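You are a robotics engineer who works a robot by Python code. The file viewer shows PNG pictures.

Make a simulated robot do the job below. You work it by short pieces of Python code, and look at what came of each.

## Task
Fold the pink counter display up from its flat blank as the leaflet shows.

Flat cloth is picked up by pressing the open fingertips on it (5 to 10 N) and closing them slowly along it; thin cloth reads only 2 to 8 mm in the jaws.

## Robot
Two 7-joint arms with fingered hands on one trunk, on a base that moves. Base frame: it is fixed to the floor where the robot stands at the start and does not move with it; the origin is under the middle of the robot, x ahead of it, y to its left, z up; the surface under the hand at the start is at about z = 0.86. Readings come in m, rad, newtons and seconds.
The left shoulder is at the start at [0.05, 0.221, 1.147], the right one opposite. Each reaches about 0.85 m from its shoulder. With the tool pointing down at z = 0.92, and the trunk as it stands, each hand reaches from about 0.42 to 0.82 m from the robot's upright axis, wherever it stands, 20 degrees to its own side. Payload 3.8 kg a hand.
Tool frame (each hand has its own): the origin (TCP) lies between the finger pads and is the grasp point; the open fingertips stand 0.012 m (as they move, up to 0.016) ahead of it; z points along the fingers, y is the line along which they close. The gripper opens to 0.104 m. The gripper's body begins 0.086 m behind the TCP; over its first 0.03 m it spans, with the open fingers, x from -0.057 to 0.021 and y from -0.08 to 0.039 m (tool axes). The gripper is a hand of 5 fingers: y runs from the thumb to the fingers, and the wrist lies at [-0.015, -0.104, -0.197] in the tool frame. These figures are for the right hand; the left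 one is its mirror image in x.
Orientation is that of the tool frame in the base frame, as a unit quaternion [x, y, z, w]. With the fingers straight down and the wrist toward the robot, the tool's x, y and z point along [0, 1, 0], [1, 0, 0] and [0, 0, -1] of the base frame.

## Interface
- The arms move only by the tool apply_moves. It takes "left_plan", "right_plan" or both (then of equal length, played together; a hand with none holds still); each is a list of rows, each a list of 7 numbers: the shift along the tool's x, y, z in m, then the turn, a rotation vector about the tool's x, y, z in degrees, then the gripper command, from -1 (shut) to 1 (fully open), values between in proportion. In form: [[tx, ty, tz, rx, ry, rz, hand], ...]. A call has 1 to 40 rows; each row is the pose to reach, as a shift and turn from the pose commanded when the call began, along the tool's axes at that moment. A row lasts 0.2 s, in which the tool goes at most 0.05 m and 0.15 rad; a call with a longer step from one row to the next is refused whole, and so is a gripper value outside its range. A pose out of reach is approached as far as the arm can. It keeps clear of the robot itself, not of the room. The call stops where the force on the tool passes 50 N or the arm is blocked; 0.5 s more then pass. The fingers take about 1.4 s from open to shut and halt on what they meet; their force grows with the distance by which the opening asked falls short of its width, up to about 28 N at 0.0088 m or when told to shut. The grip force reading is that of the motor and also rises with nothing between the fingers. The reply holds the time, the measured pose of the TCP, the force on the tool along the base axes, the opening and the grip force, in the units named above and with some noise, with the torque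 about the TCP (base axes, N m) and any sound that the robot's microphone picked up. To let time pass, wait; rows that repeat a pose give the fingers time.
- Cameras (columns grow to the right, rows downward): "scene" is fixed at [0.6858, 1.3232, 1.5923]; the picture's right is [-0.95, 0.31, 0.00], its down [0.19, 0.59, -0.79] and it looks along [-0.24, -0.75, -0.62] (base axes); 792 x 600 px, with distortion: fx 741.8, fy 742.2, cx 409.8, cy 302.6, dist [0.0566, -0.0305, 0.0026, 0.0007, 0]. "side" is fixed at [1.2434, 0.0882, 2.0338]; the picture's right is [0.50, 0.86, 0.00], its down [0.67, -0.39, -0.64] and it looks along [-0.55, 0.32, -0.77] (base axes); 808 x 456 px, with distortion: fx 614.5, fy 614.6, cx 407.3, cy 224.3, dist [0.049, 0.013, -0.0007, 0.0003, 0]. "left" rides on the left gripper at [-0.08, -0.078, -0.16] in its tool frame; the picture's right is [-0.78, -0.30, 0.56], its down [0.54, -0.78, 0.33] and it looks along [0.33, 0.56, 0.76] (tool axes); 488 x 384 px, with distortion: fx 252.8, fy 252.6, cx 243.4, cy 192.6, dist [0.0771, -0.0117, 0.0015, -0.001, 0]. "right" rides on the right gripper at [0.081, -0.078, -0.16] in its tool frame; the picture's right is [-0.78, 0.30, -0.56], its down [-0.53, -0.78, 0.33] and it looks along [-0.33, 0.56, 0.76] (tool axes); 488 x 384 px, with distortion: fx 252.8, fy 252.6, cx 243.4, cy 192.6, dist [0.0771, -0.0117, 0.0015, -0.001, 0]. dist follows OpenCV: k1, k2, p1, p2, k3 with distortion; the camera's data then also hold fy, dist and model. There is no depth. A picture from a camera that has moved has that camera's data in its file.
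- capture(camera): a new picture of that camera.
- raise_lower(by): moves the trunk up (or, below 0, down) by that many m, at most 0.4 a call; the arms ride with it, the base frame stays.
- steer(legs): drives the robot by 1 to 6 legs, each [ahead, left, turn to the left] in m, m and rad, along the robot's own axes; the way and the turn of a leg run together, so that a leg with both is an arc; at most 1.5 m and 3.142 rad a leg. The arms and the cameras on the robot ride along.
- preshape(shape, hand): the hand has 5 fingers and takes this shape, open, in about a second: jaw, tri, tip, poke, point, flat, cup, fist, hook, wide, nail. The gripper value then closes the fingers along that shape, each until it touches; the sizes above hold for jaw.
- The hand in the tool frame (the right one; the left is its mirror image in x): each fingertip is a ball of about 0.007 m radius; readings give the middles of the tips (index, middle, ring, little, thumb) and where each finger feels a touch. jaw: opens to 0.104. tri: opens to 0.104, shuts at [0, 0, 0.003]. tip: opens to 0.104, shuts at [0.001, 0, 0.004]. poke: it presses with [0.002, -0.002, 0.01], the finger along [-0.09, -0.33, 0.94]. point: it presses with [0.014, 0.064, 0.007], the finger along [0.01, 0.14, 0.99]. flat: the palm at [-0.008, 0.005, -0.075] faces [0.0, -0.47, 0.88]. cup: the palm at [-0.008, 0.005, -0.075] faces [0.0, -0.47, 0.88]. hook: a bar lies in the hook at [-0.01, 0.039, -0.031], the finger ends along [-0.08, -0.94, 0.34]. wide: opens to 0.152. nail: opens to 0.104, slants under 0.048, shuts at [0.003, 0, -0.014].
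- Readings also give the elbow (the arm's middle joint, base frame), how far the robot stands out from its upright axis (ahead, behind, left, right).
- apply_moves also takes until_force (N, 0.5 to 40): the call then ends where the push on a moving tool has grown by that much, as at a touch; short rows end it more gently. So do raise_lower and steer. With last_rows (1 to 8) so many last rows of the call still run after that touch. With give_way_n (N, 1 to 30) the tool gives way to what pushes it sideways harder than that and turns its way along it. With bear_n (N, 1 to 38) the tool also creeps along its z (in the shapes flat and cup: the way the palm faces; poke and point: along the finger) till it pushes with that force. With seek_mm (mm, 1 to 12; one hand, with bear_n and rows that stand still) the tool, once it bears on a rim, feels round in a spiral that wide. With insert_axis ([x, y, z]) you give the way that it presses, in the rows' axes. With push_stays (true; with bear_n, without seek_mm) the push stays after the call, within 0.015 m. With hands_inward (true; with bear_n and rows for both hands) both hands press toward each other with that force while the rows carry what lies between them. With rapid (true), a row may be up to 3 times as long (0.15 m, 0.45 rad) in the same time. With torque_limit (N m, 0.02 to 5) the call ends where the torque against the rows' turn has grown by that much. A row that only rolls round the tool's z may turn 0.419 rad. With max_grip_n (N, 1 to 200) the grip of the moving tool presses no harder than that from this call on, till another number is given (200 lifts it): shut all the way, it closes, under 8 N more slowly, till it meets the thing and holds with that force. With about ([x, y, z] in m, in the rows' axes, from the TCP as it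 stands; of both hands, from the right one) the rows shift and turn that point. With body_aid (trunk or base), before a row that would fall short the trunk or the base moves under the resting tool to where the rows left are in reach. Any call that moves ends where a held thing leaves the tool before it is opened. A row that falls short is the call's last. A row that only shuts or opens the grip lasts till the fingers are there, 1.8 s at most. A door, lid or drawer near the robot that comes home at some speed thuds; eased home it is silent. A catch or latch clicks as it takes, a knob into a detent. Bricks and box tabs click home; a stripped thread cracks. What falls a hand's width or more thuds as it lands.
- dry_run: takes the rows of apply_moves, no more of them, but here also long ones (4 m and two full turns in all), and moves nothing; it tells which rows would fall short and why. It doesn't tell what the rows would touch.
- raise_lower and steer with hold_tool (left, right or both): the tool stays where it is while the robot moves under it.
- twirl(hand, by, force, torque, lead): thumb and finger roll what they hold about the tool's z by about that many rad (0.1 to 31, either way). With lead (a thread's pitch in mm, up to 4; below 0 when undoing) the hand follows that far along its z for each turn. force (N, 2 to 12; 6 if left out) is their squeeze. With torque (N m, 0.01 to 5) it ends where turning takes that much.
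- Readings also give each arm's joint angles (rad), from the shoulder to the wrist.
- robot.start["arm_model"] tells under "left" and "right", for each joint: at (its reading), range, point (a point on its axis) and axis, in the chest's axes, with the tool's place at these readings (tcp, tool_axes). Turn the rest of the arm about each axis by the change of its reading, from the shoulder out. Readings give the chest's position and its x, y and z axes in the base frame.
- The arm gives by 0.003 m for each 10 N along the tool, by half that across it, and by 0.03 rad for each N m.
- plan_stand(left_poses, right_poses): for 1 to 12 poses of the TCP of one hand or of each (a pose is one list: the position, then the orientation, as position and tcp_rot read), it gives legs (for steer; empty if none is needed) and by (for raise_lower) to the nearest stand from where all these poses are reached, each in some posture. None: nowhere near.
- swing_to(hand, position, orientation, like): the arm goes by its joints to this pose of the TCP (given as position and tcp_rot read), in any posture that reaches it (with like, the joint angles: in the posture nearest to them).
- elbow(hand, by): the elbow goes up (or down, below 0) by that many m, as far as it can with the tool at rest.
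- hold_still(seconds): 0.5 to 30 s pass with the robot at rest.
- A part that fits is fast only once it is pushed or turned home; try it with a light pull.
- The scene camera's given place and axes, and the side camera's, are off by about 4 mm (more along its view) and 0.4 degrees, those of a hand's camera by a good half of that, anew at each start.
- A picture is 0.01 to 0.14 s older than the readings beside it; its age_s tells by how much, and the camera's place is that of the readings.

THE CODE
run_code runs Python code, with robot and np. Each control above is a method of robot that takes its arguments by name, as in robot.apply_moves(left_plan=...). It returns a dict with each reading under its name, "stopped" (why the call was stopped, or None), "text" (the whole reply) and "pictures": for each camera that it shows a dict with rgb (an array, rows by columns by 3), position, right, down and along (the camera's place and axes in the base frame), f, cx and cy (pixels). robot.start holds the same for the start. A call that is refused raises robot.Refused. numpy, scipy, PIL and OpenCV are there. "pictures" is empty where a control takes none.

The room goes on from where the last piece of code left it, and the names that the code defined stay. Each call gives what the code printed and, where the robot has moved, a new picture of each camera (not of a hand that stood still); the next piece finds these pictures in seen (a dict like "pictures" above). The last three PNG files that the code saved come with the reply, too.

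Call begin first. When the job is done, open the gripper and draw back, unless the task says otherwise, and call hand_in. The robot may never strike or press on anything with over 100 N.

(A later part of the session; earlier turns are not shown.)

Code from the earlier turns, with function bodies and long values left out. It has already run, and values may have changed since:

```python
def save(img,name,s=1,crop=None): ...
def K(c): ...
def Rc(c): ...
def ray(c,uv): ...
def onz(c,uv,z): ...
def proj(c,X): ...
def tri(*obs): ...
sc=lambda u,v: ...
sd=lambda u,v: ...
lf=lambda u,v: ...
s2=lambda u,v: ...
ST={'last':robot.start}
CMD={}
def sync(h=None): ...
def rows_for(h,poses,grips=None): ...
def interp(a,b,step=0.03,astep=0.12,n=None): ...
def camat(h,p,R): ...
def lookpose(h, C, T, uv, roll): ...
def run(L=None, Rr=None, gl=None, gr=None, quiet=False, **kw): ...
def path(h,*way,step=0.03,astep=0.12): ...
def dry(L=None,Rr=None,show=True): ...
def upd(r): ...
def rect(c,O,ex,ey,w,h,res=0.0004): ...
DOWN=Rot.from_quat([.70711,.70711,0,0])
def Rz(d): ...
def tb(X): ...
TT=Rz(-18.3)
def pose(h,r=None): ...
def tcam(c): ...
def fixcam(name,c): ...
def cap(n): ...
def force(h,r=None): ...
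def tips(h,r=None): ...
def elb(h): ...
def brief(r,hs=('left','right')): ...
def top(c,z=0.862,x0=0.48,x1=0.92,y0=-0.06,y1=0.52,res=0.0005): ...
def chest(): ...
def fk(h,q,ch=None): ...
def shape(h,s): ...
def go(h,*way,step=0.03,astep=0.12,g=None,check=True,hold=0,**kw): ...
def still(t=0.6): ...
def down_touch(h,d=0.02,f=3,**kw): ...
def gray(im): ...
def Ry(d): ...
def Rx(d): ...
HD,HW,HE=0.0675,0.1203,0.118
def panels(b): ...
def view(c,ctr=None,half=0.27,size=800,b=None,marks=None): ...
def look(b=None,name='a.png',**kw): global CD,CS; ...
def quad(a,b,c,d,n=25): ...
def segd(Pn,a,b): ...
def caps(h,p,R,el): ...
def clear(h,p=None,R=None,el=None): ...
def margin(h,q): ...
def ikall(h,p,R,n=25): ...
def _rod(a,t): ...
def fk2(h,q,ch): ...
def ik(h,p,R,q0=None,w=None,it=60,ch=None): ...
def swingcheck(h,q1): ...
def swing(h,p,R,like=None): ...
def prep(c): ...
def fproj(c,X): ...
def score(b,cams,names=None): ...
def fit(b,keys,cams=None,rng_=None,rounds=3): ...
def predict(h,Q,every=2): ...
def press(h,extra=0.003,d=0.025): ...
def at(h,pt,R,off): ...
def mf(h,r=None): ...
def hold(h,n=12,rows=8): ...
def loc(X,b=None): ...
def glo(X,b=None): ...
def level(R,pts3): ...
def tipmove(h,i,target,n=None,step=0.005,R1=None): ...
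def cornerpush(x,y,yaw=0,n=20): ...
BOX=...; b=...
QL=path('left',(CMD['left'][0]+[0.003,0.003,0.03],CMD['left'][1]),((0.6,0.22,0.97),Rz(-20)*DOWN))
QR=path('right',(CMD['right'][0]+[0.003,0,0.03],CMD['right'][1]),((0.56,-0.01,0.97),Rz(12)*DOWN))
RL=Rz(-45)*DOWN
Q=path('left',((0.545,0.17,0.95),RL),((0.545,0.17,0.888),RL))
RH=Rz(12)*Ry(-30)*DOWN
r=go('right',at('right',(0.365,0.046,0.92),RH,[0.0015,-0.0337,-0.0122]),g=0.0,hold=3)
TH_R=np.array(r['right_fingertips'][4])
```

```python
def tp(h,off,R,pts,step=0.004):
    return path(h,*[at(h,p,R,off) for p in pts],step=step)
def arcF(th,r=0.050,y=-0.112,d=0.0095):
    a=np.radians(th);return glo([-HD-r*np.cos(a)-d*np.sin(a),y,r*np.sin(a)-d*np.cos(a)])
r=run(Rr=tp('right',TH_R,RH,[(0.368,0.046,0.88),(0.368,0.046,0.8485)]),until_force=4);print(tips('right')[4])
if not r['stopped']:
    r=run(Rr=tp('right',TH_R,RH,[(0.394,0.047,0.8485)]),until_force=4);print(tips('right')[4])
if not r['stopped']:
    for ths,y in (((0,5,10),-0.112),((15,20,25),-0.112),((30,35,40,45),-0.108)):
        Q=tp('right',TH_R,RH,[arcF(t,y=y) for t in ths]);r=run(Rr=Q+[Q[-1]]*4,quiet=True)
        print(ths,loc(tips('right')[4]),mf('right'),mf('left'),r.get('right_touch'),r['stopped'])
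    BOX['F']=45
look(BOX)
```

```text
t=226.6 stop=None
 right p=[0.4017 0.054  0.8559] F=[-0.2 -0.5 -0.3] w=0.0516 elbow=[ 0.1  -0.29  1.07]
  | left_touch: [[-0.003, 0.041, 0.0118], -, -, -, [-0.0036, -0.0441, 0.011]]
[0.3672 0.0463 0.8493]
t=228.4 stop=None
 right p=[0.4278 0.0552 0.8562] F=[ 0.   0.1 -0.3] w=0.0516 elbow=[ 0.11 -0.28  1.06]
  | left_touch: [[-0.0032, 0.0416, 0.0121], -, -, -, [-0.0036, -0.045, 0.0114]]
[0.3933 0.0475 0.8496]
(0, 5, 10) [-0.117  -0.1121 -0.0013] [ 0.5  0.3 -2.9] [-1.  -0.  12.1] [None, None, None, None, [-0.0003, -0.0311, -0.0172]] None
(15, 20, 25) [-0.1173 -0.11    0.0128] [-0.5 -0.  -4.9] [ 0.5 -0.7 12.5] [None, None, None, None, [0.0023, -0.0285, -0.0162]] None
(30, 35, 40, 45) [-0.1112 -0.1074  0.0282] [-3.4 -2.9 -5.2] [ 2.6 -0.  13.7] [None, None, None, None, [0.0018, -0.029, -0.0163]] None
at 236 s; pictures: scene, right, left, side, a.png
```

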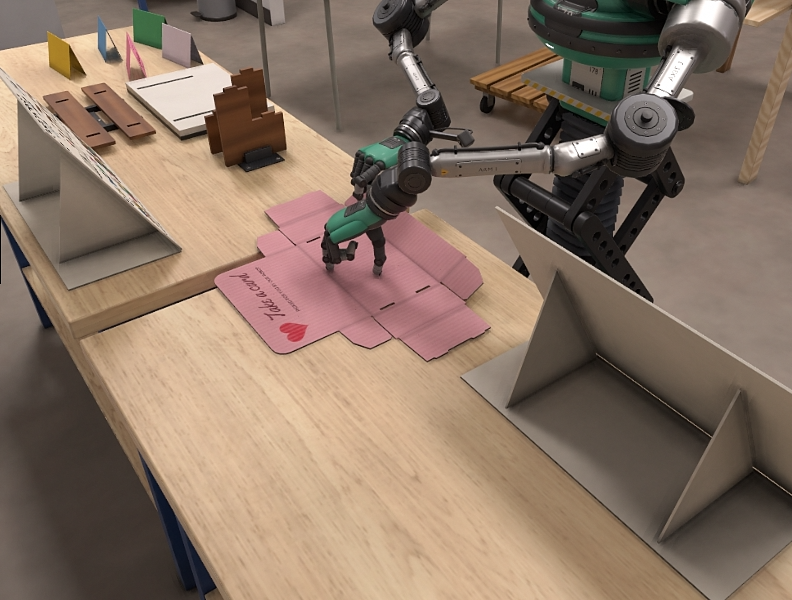

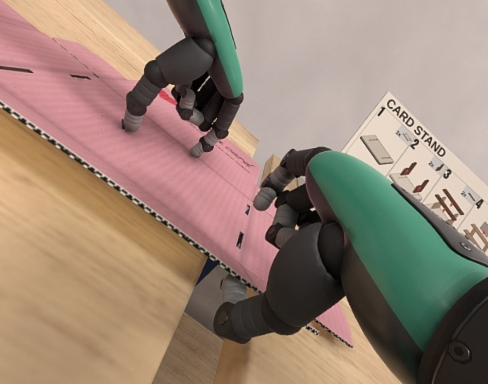

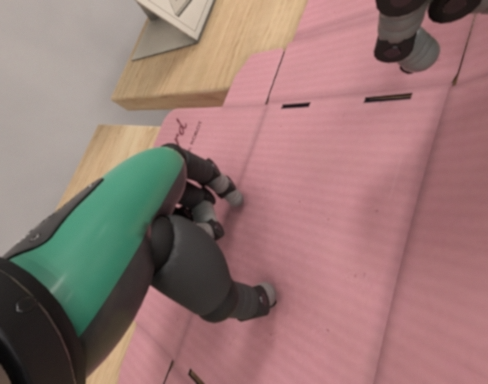

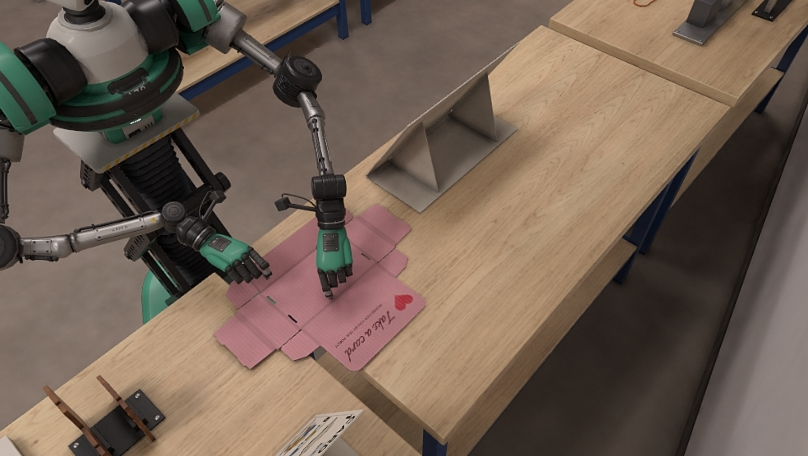

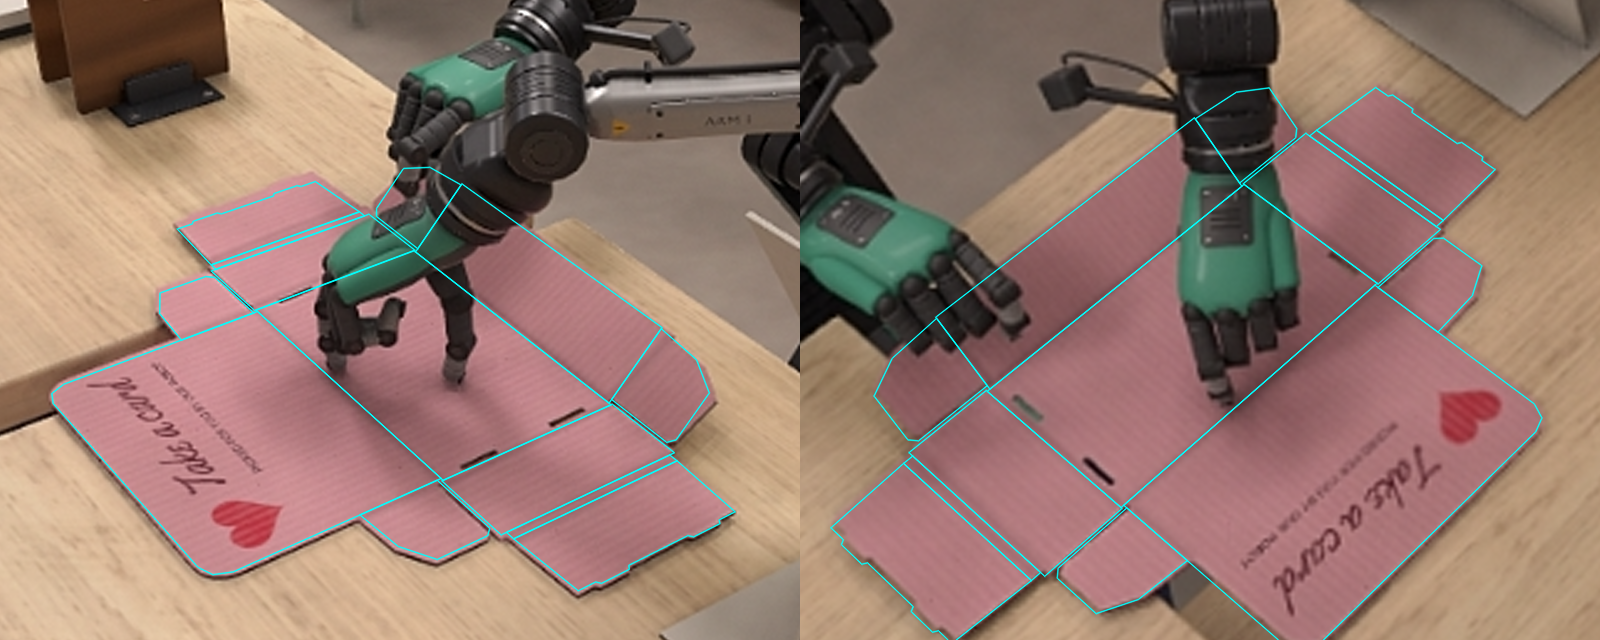

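```python
for t in (35,28,20,12):
    Q=tp('right',TH_R,RH,[arcF(t,y=-0.110)]);r=run(Rr=Q+[Q[-1]]*4,quiet=True)
    print(t,loc(tips('right')[4]),mf('right'),mf('left'),r.get('right_touch'),r['stopped'])
Q=tp('right',TH_R,RH,[(0.365,0.047,arcF(12)[2]),(0.36,0.04,0.93)],step=0.008);run(Rr=Q)
look();BOX['F']=25;BOX=fit(BOX,['x','y','yaw','F']);look(BOX)
```

```text
35 [-0.1137 -0.1074  0.0205] [-0.6  0.2 -4.1] [ 1.3 -0.1 10.8] [None, None, None, None, [0.0021, -0.0289, -0.0145]] None
28 [-0.117  -0.1082  0.0158] [ 0.4  0.7 -3.2] [ 0.4  0.1 11.1] [None, None, None, None, [0.001, -0.0291, -0.0159]] None
20 [-0.1186 -0.1086  0.0081] [-0.6 -0.4 -1.7] [ 1.1  0.9 11.4] [None, None, None, None, [0.0016, -0.0289, -0.0165]] None
12 [-0.1169 -0.1094  0.0024] [ 0.1 -0.2 -0.4] [ 1.6  0.5 10.9] [None, None, None, None, [0.0001, -0.0293, -0.018]] None
t=244.5 stop=None
 right p=[0.3937 0.0481 0.9368] F=[0.1 0.1 0. ] w=0.0524 elbow=[ 0.1  -0.32  1.09]
  | left_touch: [[-0.0032, 0.043, 0.0108], -, -, -, [-0.0022, -0.0447, 0.0111]]
{'x': 0.5166, 'y': 0.1607, 'yaw': -0.6, 'F': 15.5}
at 245 s; pictures: scene, right, left, side, a.png
```

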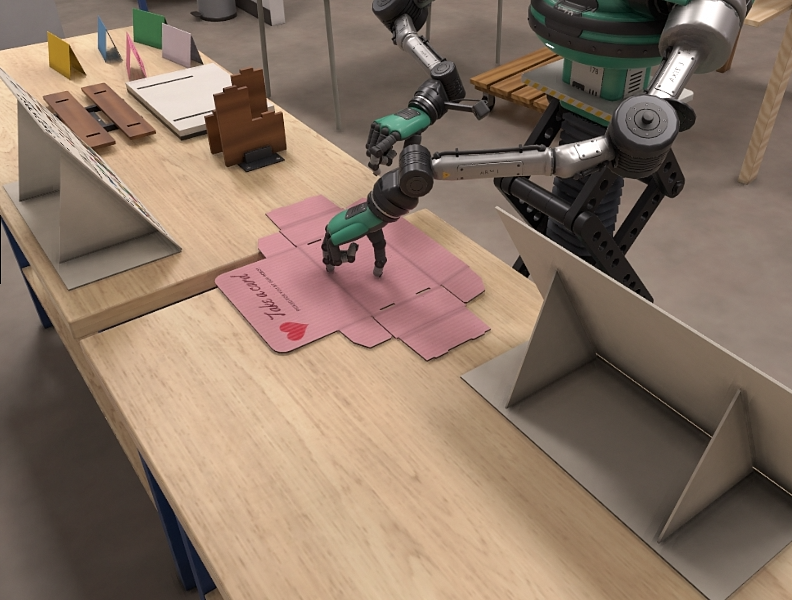

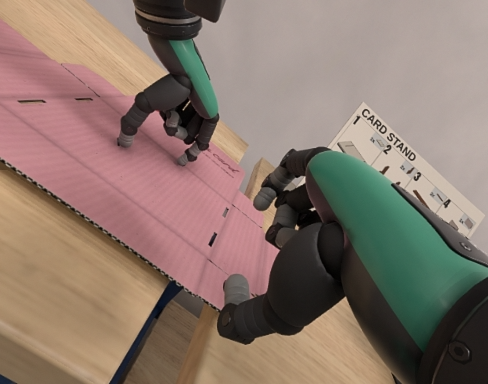

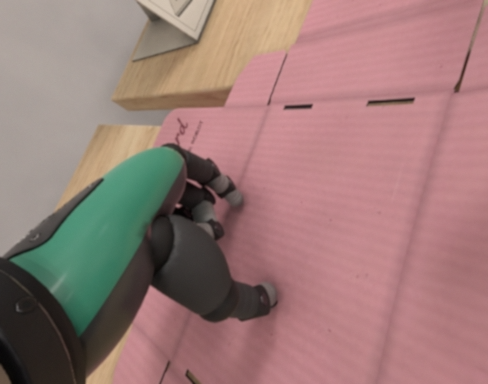

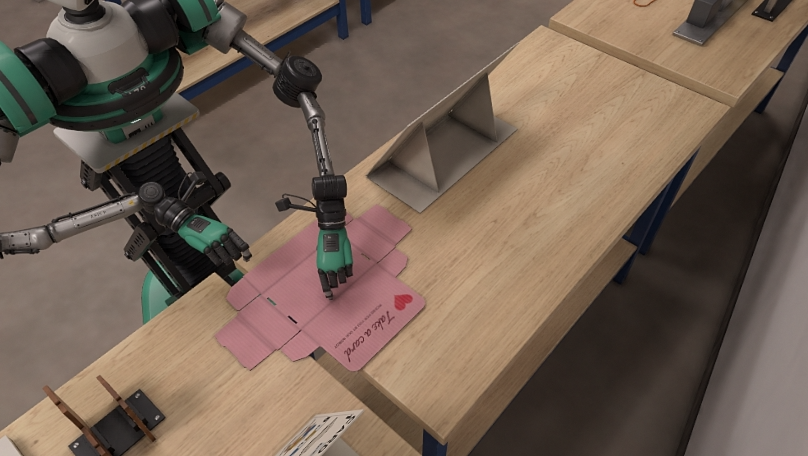

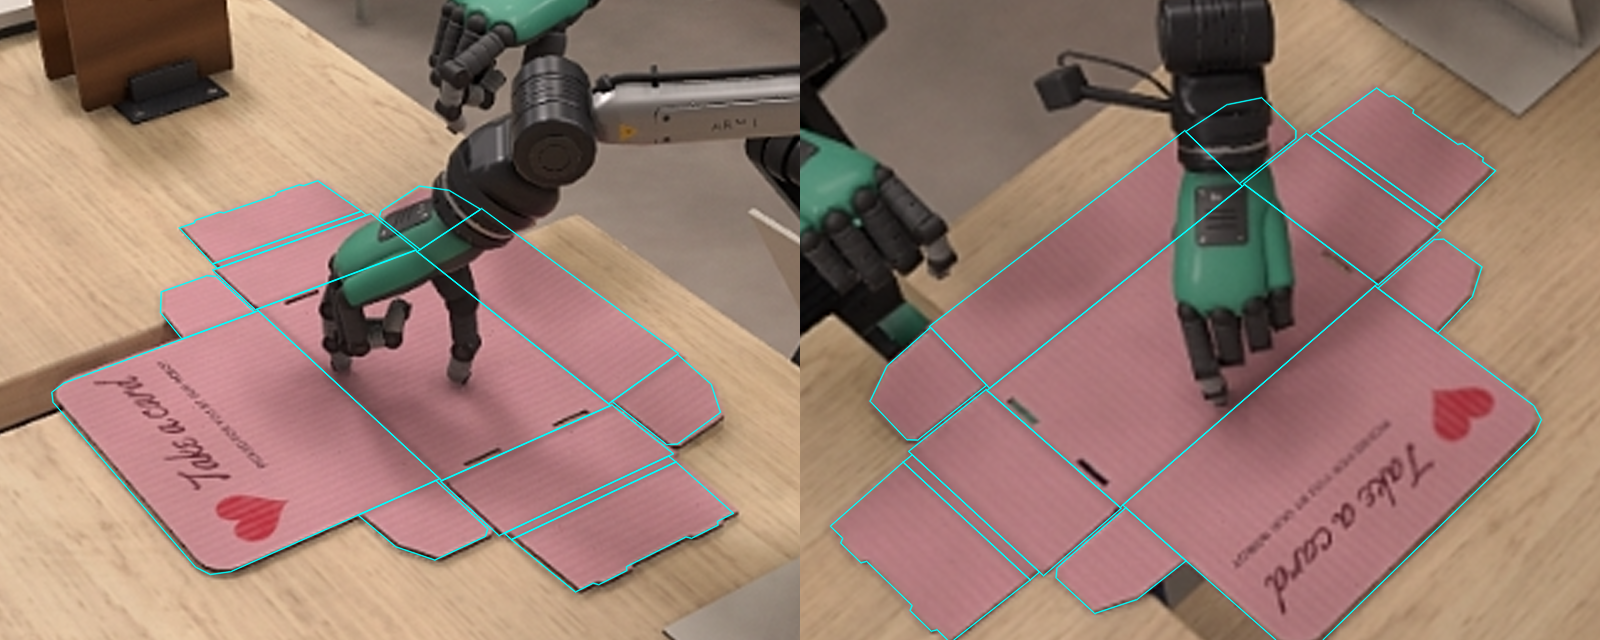

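```python
_p0=panels
def panels(b):
    out=_p0(b);R=Rz(b['yaw'])*Ry(b['pitch'])*Rx(b['roll'])
    for i,(sx,sy) in enumerate(((1,1),(1,-1),(-1,1),(-1,-1))):
        out['s%d'%i]=R.apply([[sx*.0215,sy*.1127,0],[sx*.0495,sy*.1127,0],[sx*.0495,sy*.1177,0],[sx*.0215,sy*.1177,0]])+[b['x'],b['y'],b['z']]
    return out
BOX['x']=0.514;BOX=fit(BOX,['x','y','yaw','F'],[CD,cap('right'),cap('left')],{'x':.004,'y':.004,'yaw':1.5,'F':8})
def release(h,dz=0.02):
    sync(h);p,R=CMD[h];return go(h,(p+[0,0,dz],R),step=0.01,check=False,quiet=True)
release('left')
RL=Rz(-60)*Ry(1)*DOWN
go('left',((0.535,0.16,0.888),RL),g=0.45,hold=2,quiet=True);down_touch('left',0.02,3,quiet=True);hold('left',19,10)
go('right',((0.29,0.09,0.95),Rz(15)*DOWN),quiet=True)
shape('right','flat');still(0.5);ft=np.array(ST['last']['right_fingertips']);MID=ft[1];print(ft)
RP=Rz(12)*DOWN
print(RP.apply(ft-MID))
Q=tp('right',MID,RP,[(0.368,0.15,0.93),(0.368,0.15,0.885)],0.02);print(predict('right',Q),dry(Rr=Q))
```

```text
{'x': 0.5175, 'y': 0.1607, 'yaw': -0.6, 'F': 10.7}
t=252.0 stop=None
 left p=[0.536  0.1595 0.8729] F=[-1.3  2.7 19.3] w=0.0712 elbow=[0.21 0.41 1.11]
  | left_mean force: [-2.24, 1.65, 16.9]
  | left_touch: [[-0.0029, 0.0473, 0.0112], -, -, -, [-0.004, -0.0516, 0.0107]]
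  | right_mean force: [0.1, -0.1, 0.0]
[[ 0.0115  0.0967 -0.0236]
 [-0.011   0.1058 -0.0197]
 [-0.0332  0.0972 -0.0226]
 [-0.0545  0.0751 -0.0353]
 [ 0.0414  0.0558 -0.0467]]
[[-0.0136  0.0201  0.0039]
 [ 0.      0.      0.    ]
 [-0.0038 -0.0235  0.0029]
 [-0.021  -0.0489  0.0156]
 [-0.0598  0.0409  0.027 ]]
(array([ 0.75,  0.51, -1.47,  2.15,  0.13, -1.52,  1.33]), np.float64(0.0), array([ 0.14, -0.23,  1.05]), (np.float64(0.206), 'holder', 'elbow')) True
at 255 s; pictures: scene, right, left, side
```

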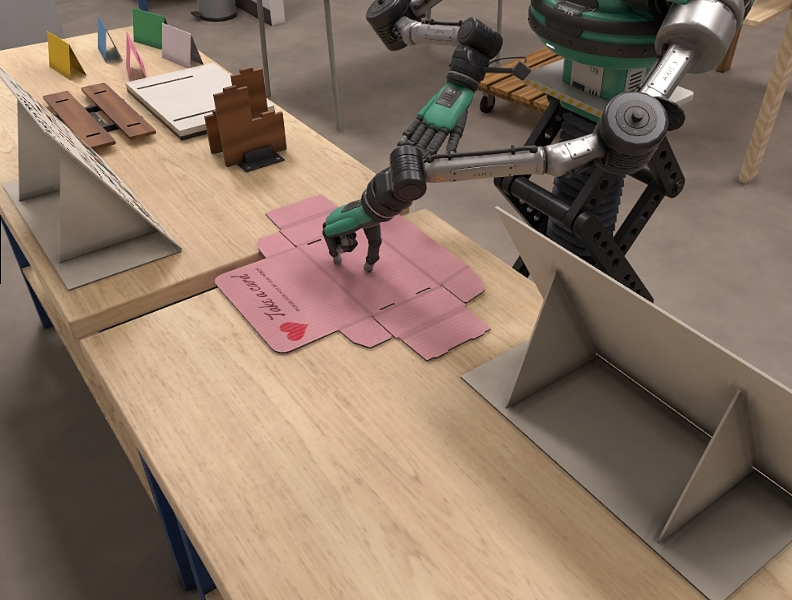

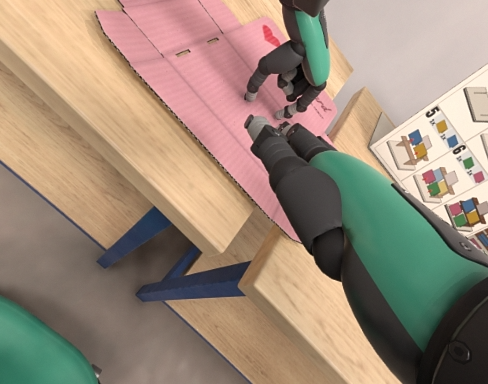

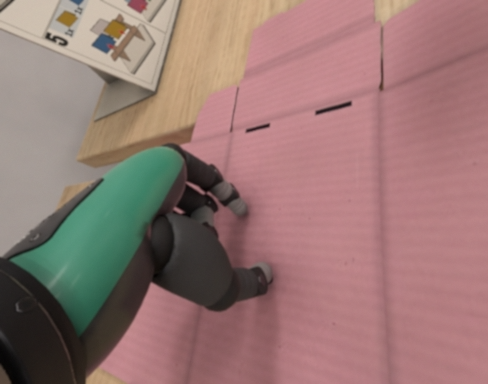

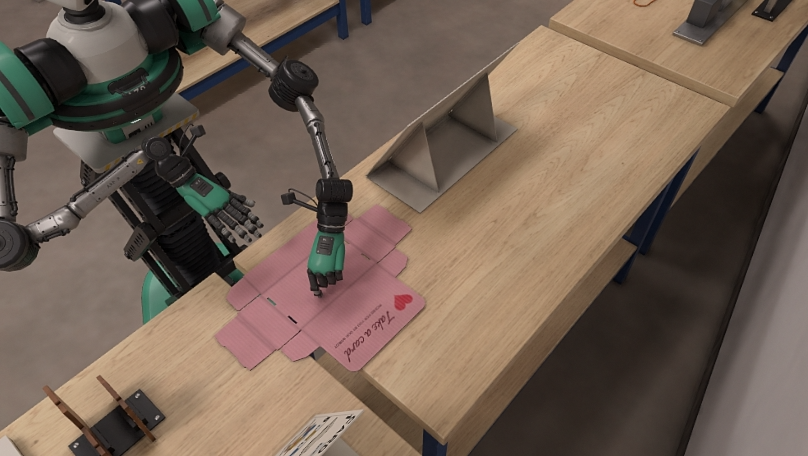

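```python
RP=Rz(3)*DOWN
Q=tp('right',MID,RP,[(0.372,0.155,0.93),(0.372,0.155,0.880)],0.02);run(Rr=Q+[Q[-1]]*2,quiet=True)
r=down_touch('right',0.018,2.5);print(tips('right')[1])
z0=CMD['right'][0][2]+RP.apply(MID)[2]
def stepthrough(h,off,R,groups,i,step=0.004,fmax=12):
    for g in groups:
        Q=tp(h,off,R,g,step);Q=Q+[Q[-1]]*4
        r=run(**{'L' if h=='left' else 'Rr':Q},quiet=True)
        o='right' if h=='left' else 'left'
        print(loc(tips(h)[i]),mf(h),mf(o),[None if t is None else np.round(t,3).tolist() for t in (r.get(h+'_touch') or [])],r['stopped'],[l for l in r['text'].split('\n') if 'sound' in l.lower() or 'reach' in l.lower() or 'hear' in l.lower()])
        if r['stopped'] or np.linalg.norm(mf(h))>fmax: print('HALT');return False
    return True
ok=stepthrough('right',MID,RP,[[(0.388,0.155,z0+0.0003)],[(0.400,0.155,z0+0.0005)]],1,0.003,6)
if ok: ok=stepthrough('right',MID,RP,[[arcF(t,0.049,-0.005,0.011) for t in ths] for ths in ((25,30,35),(40,45,50),(55,60))],1)
look();BOX['F']=58;BOX=fit(BOX,['x','y','yaw','F']);look(BOX)
```

```text
t=259.7 stop=None
 right p=[0.2651 0.1608 0.8429] F=[-1.  -0.7  2.8] w=0.0962 elbow=[ 0.14 -0.19  1.03]
  | left_touch: [[-0.0042, 0.0388, 0.0122], -, -, -, [-0.0033, -0.049, 0.0111]]
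  | right_touch: [-, [-0.0114, 0.1084, -0.0166], -, -, -]
[0.3733 0.1551 0.8647]
[-0.1316 -0.0052  0.0019] [-1.5  0.3  3.9] [-2.3  4.1 19.3] [None, [-0.01, 0.105, -0.015], None, None, None] None []
[-0.1198 -0.0062  0.0019] [-5.5  0.1  4.4] [-1.5  4.1 18.1] [None, [-0.011, 0.102, -0.037], None, None, None] None []
HALT
{'x': 0.5185, 'y': 0.1601, 'yaw': -0.8, 'F': 23.1}
at 264 s; pictures: scene, right, left, side, a.png
```

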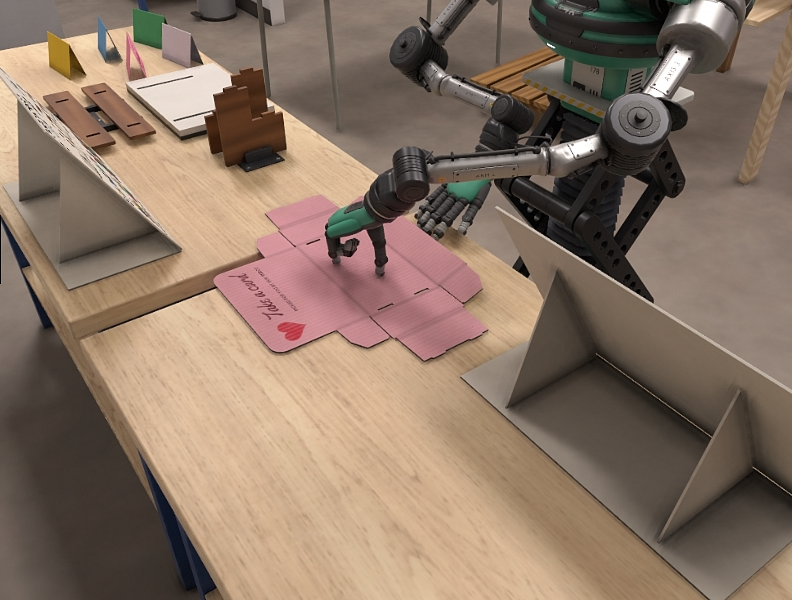

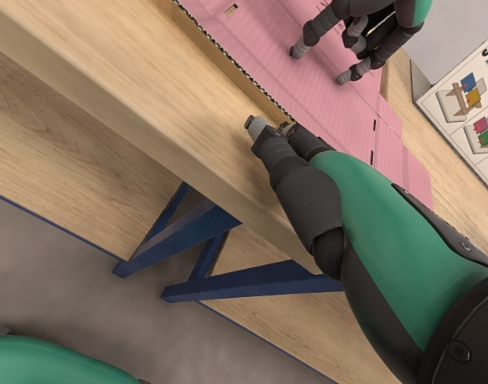

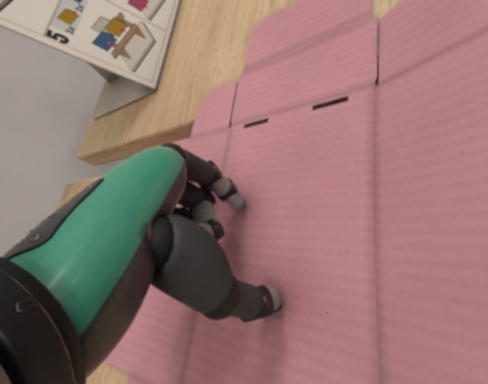

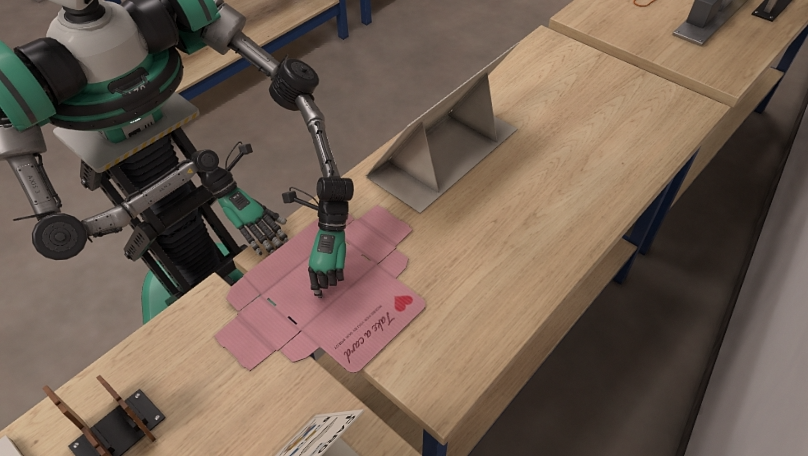

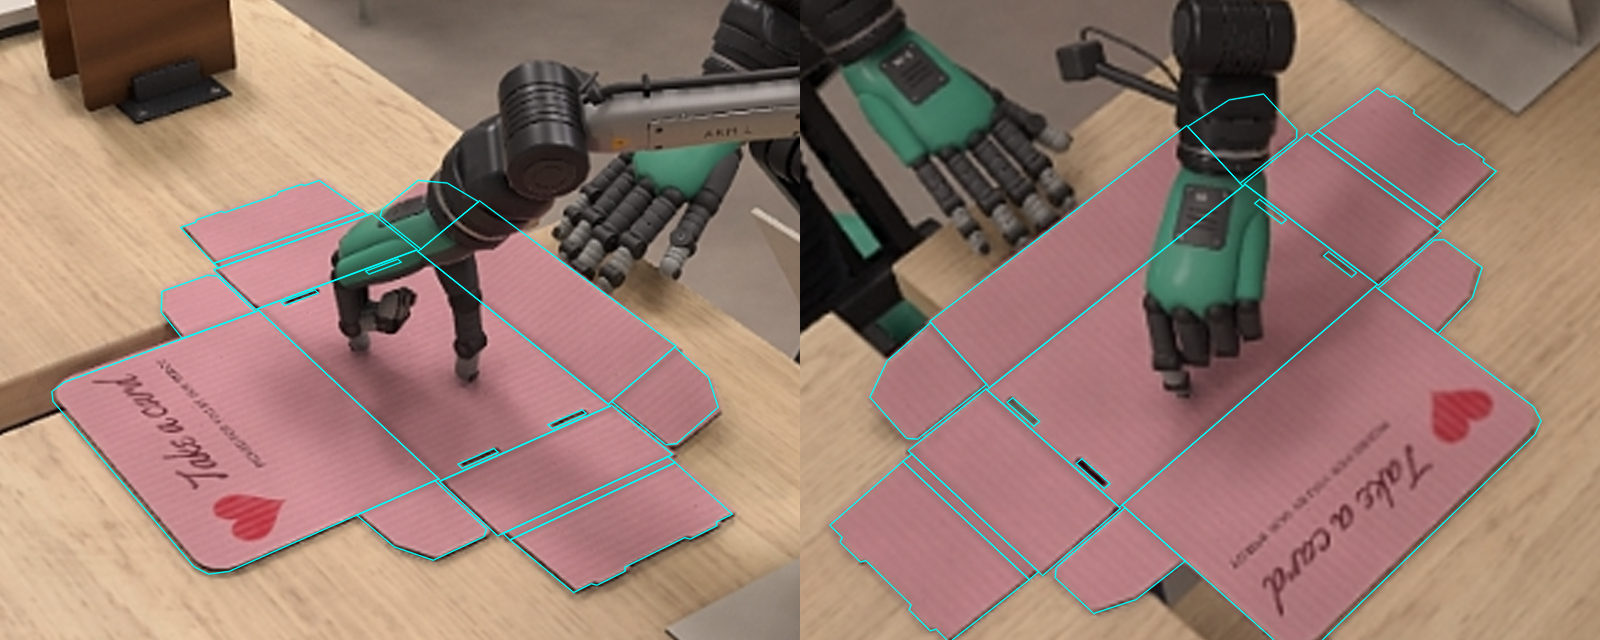

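```python
ok=stepthrough('right',MID,RP,[[arcF(t,0.051,-0.005,0.011) for t in ths] for ths in ((22,26),(30,35),(40,45,50),(55,60))],1)
look();BOX['F']=58;BOX=fit(BOX,['F','x','y','yaw']);look(BOX)
```

```text
[-0.1223 -0.0056  0.0101] [-2.2  0.2 -2.5] [-1.5  3.6 19.3] [None, [-0.011, 0.103, -0.031], None, None, None] None []
[-0.1154 -0.005   0.0186] [-1.4 -1.  -4.2] [-1.7  4.  19.5] [None, [-0.01, 0.102, -0.033], None, None, None] None []
[-0.1104 -0.0053  0.0304] [-2.1  0.3 -3.7] [-1.3  3.6 19.5] [None, [-0.01, 0.105, -0.03], None, None, None] None []
[-0.1021 -0.0035  0.0374] [-2.9 -0.1 -4.1] [-1.   3.6 19.6] [None, [-0.012, 0.112, -0.025], None, None, None] None []
{'F': 48.9, 'x': 0.5192, 'y': 0.1585, 'yaw': -0.7}
at 272 s; pictures: scene, right, side, a.png
```

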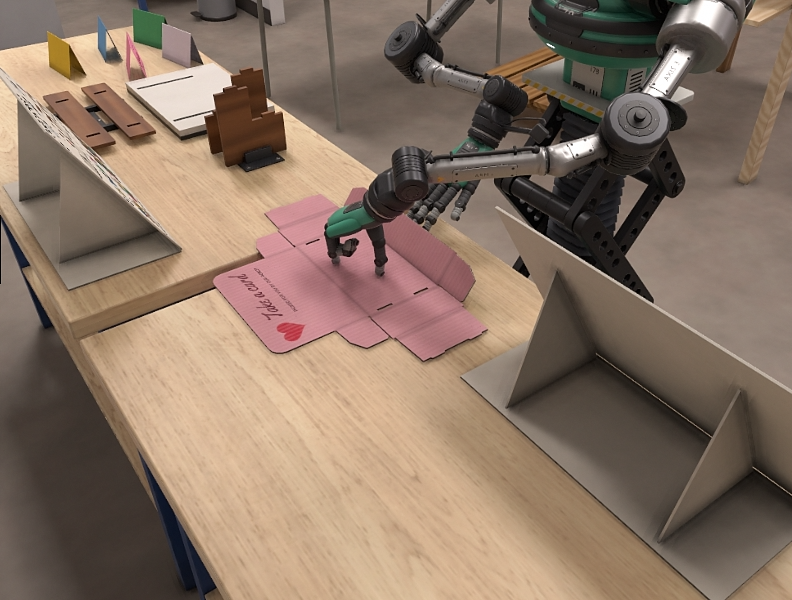

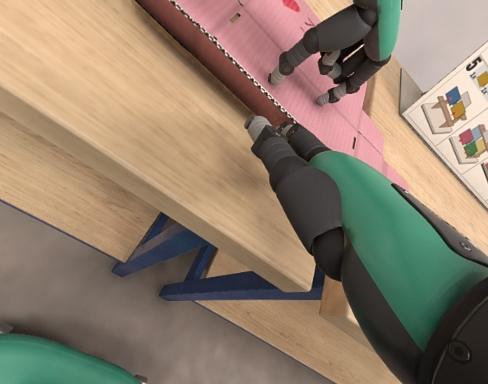

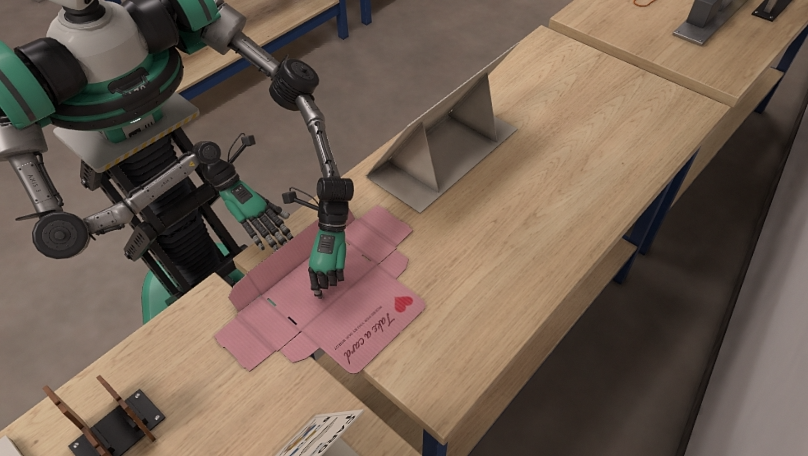

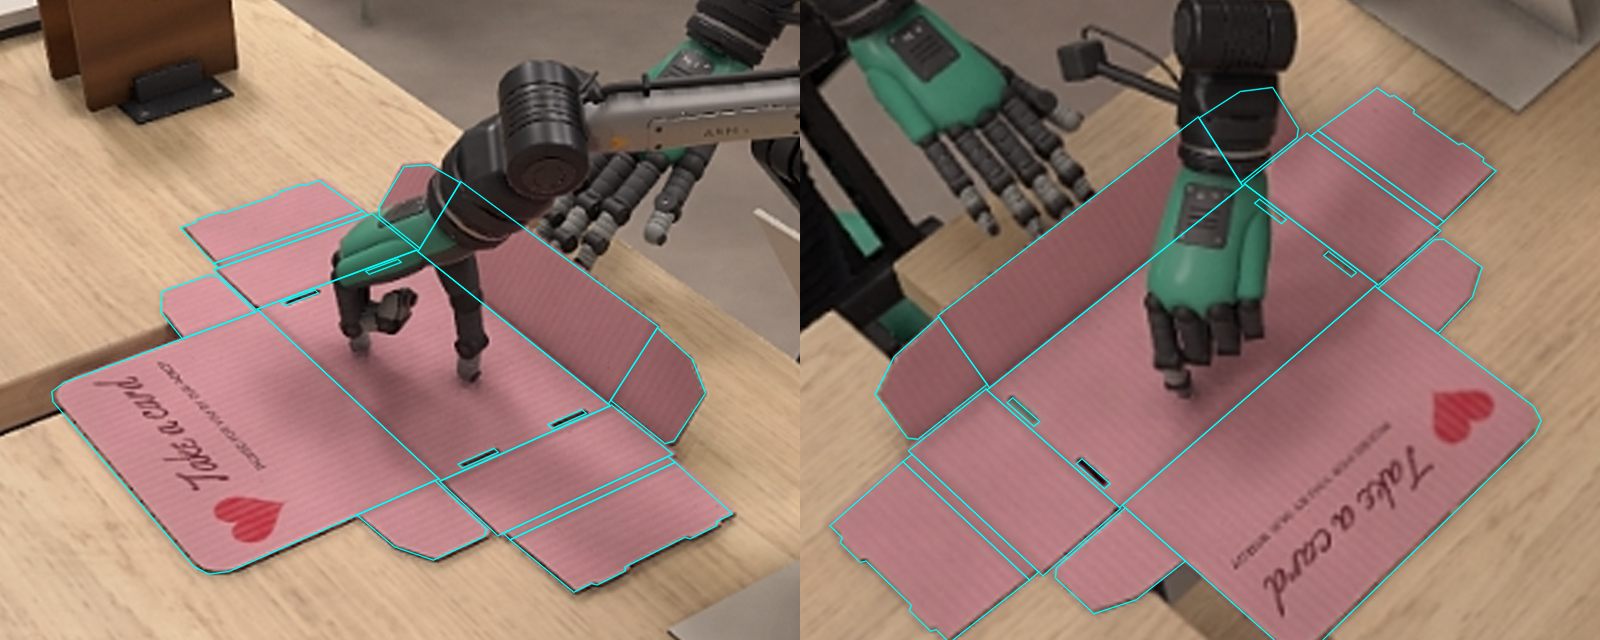

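```python
ok=stepthrough('right',MID,RP,[[arcF(t,0.049,-0.003,0.011) for t in ths] for ths in ((67,74),(81,88),(95,102))],1)
look();BOX['F']=97;BOX=fit(BOX,['F','x','y','yaw']);look(BOX)
```

```text
[-0.0945 -0.0027  0.0435] [-4.2  0.1 -2.9] [-0.8  3.8 18.6] [None, [-0.014, 0.114, -0.019], None, None, None] None []
[-0.0809 -0.0031  0.0523] [-4.2 -0.1 -2.7] [-0.7  3.7 18.9] [None, [-0.015, 0.115, -0.02], None, None, None] None []
[-0.0693 -0.0001  0.0486] [-3.9  0.1 -0.8] [-0.9  3.9 18.8] [None, [-0.015, 0.113, -0.019], None, None, None] None []
{'F': 97.5, 'x': 0.5192, 'y': 0.1585, 'yaw': -0.8}
at 279 s; pictures: scene, right, side, a.png
```

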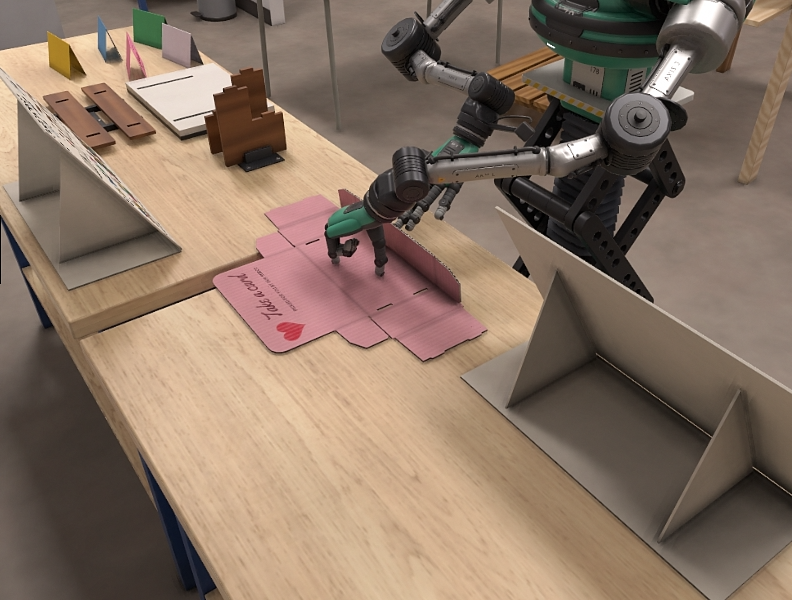

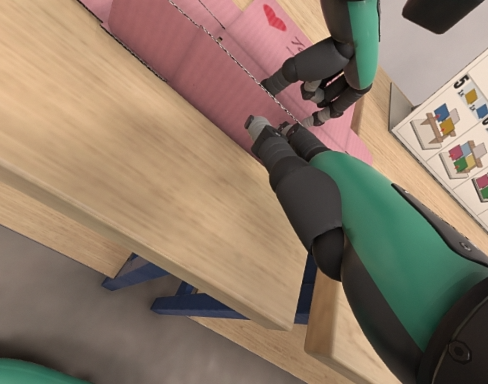

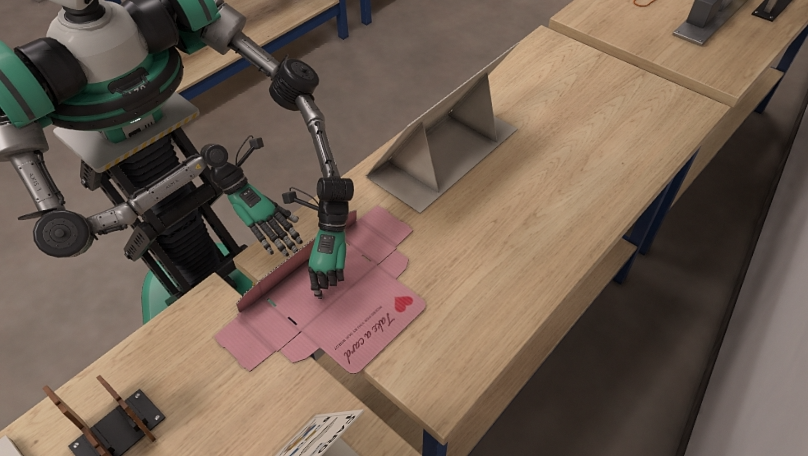

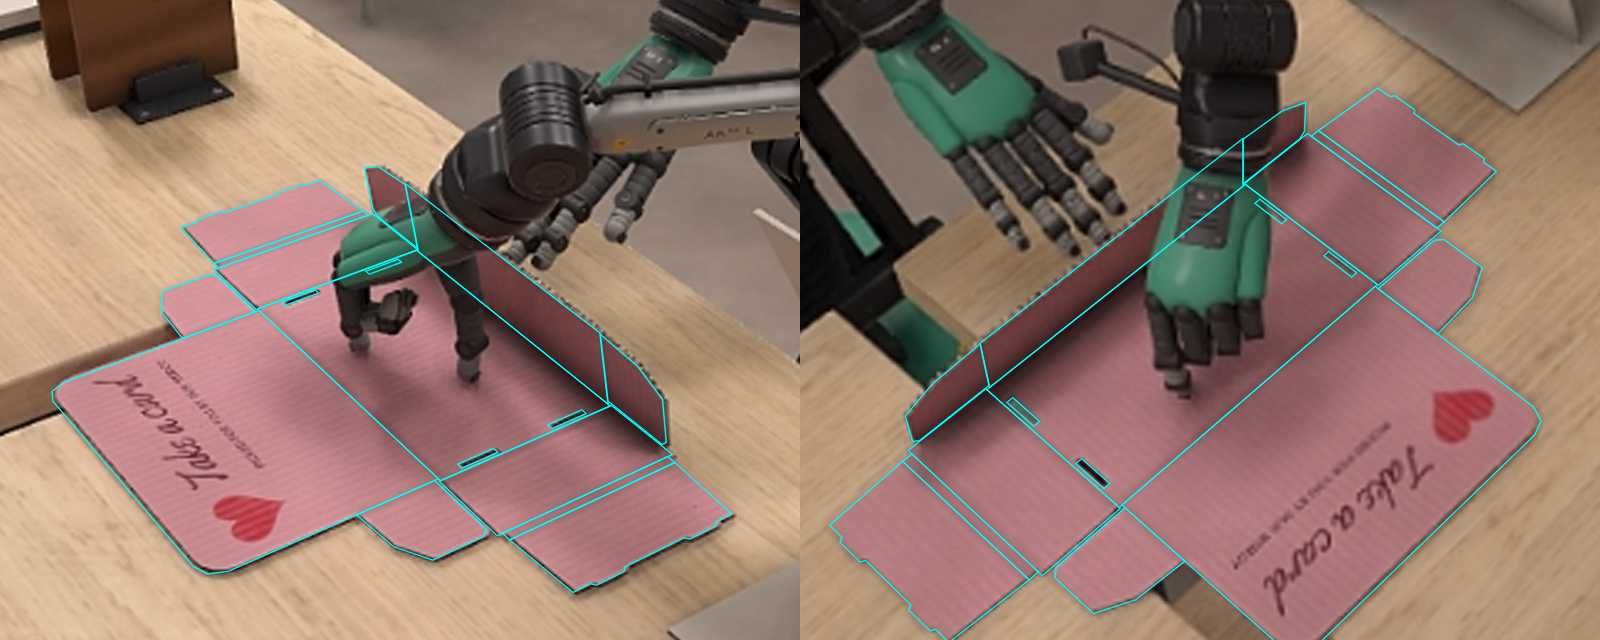

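```python
ok=stepthrough('right',MID,RP,[[arcF(t,0.049,-0.003,0.011) for t in ths] for ths in ((109,116),)],1)
look();BOX['F']=112;BOX=fit(BOX,['F'])
run(Rr=tp('right',MID,RP,[arcF(t,0.049,-0.003,0.011) for t in (100,85,70)]+[arcF(70,0.049,-0.003,0.011)+[-0.015,0,0]],0.005),quiet=True)
look();BOX['F']=88;BOX=fit(BOX,['F']);still(3);look();BOX=fit(BOX,['F']);look(BOX)
```

```text
[-0.0565 -0.0023  0.0518] [-3.9  0.1 -0.1] [-0.5  3.7 18.7] [None, [-0.015, 0.115, -0.02], None, None, None] None []
{'F': 111.5}
{'F': 74.1}
{'F': 74.1}
at 287 s; pictures: scene, right, side, a.png
```

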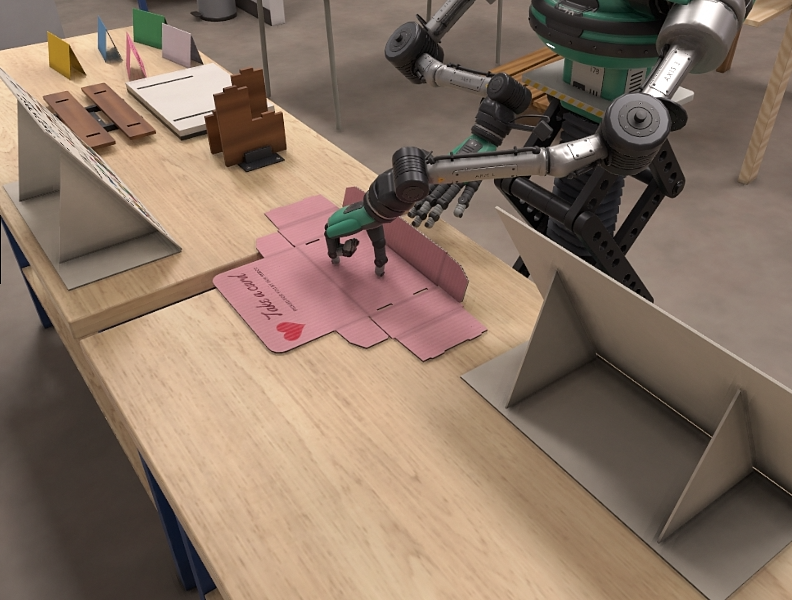

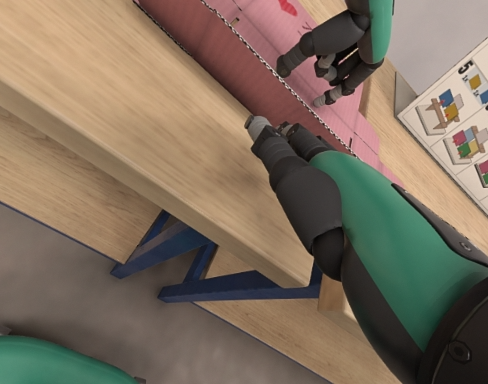

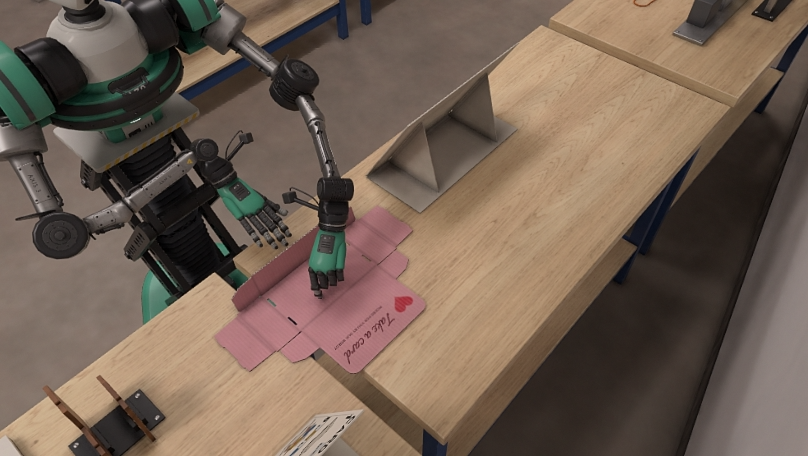

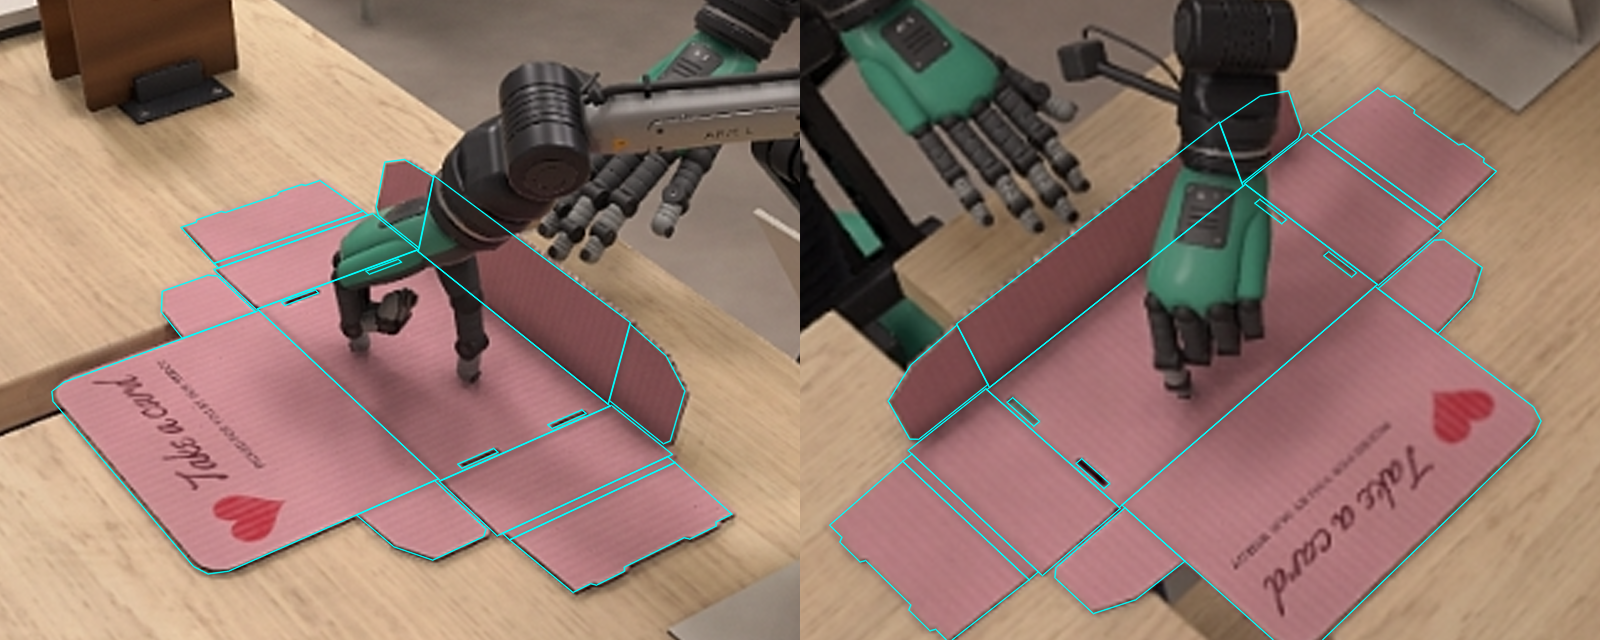

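```python
run(Rr=tp('right',MID,RP,[arcF(t,0.049,-0.003,0.011) for t in (70,85,100,115)],0.005),quiet=True)
ok=stepthrough('right',MID,RP,[[arcF(t,0.049,-0.003,0.011) for t in ths] for ths in ((121,127),(132,))],1,fmax=8)
look();BOX['F']=128;BOX=fit(BOX,['F']);look(BOX,'b.png')
run(Rr=tp('right',MID,RP,[arcF(t,0.049,-0.003,0.011) for t in (115,100,85)]+[arcF(85,0.049,-0.003,0.011)+[-0.015,0,0]],0.005),quiet=True)
look();BOX['F']=88;BOX=fit(BOX,['F']);look(BOX)
```

```text
[-0.0471 -0.0016  0.0518] [-2.9 -0.2  1.7] [-0.3  3.9 18.6] [None, [-0.016, 0.115, -0.022], None, None, None] None []
[-0.0447 -0.0028  0.0469] [-2.  -0.1  3.1] [-0.6  3.5 18.5] [None, [-0.016, 0.113, -0.017], None, None, None] None []
{'F': 126.3}
{'F': 91.9}
at 297 s; pictures: scene, right, side, b.png, a.png
```

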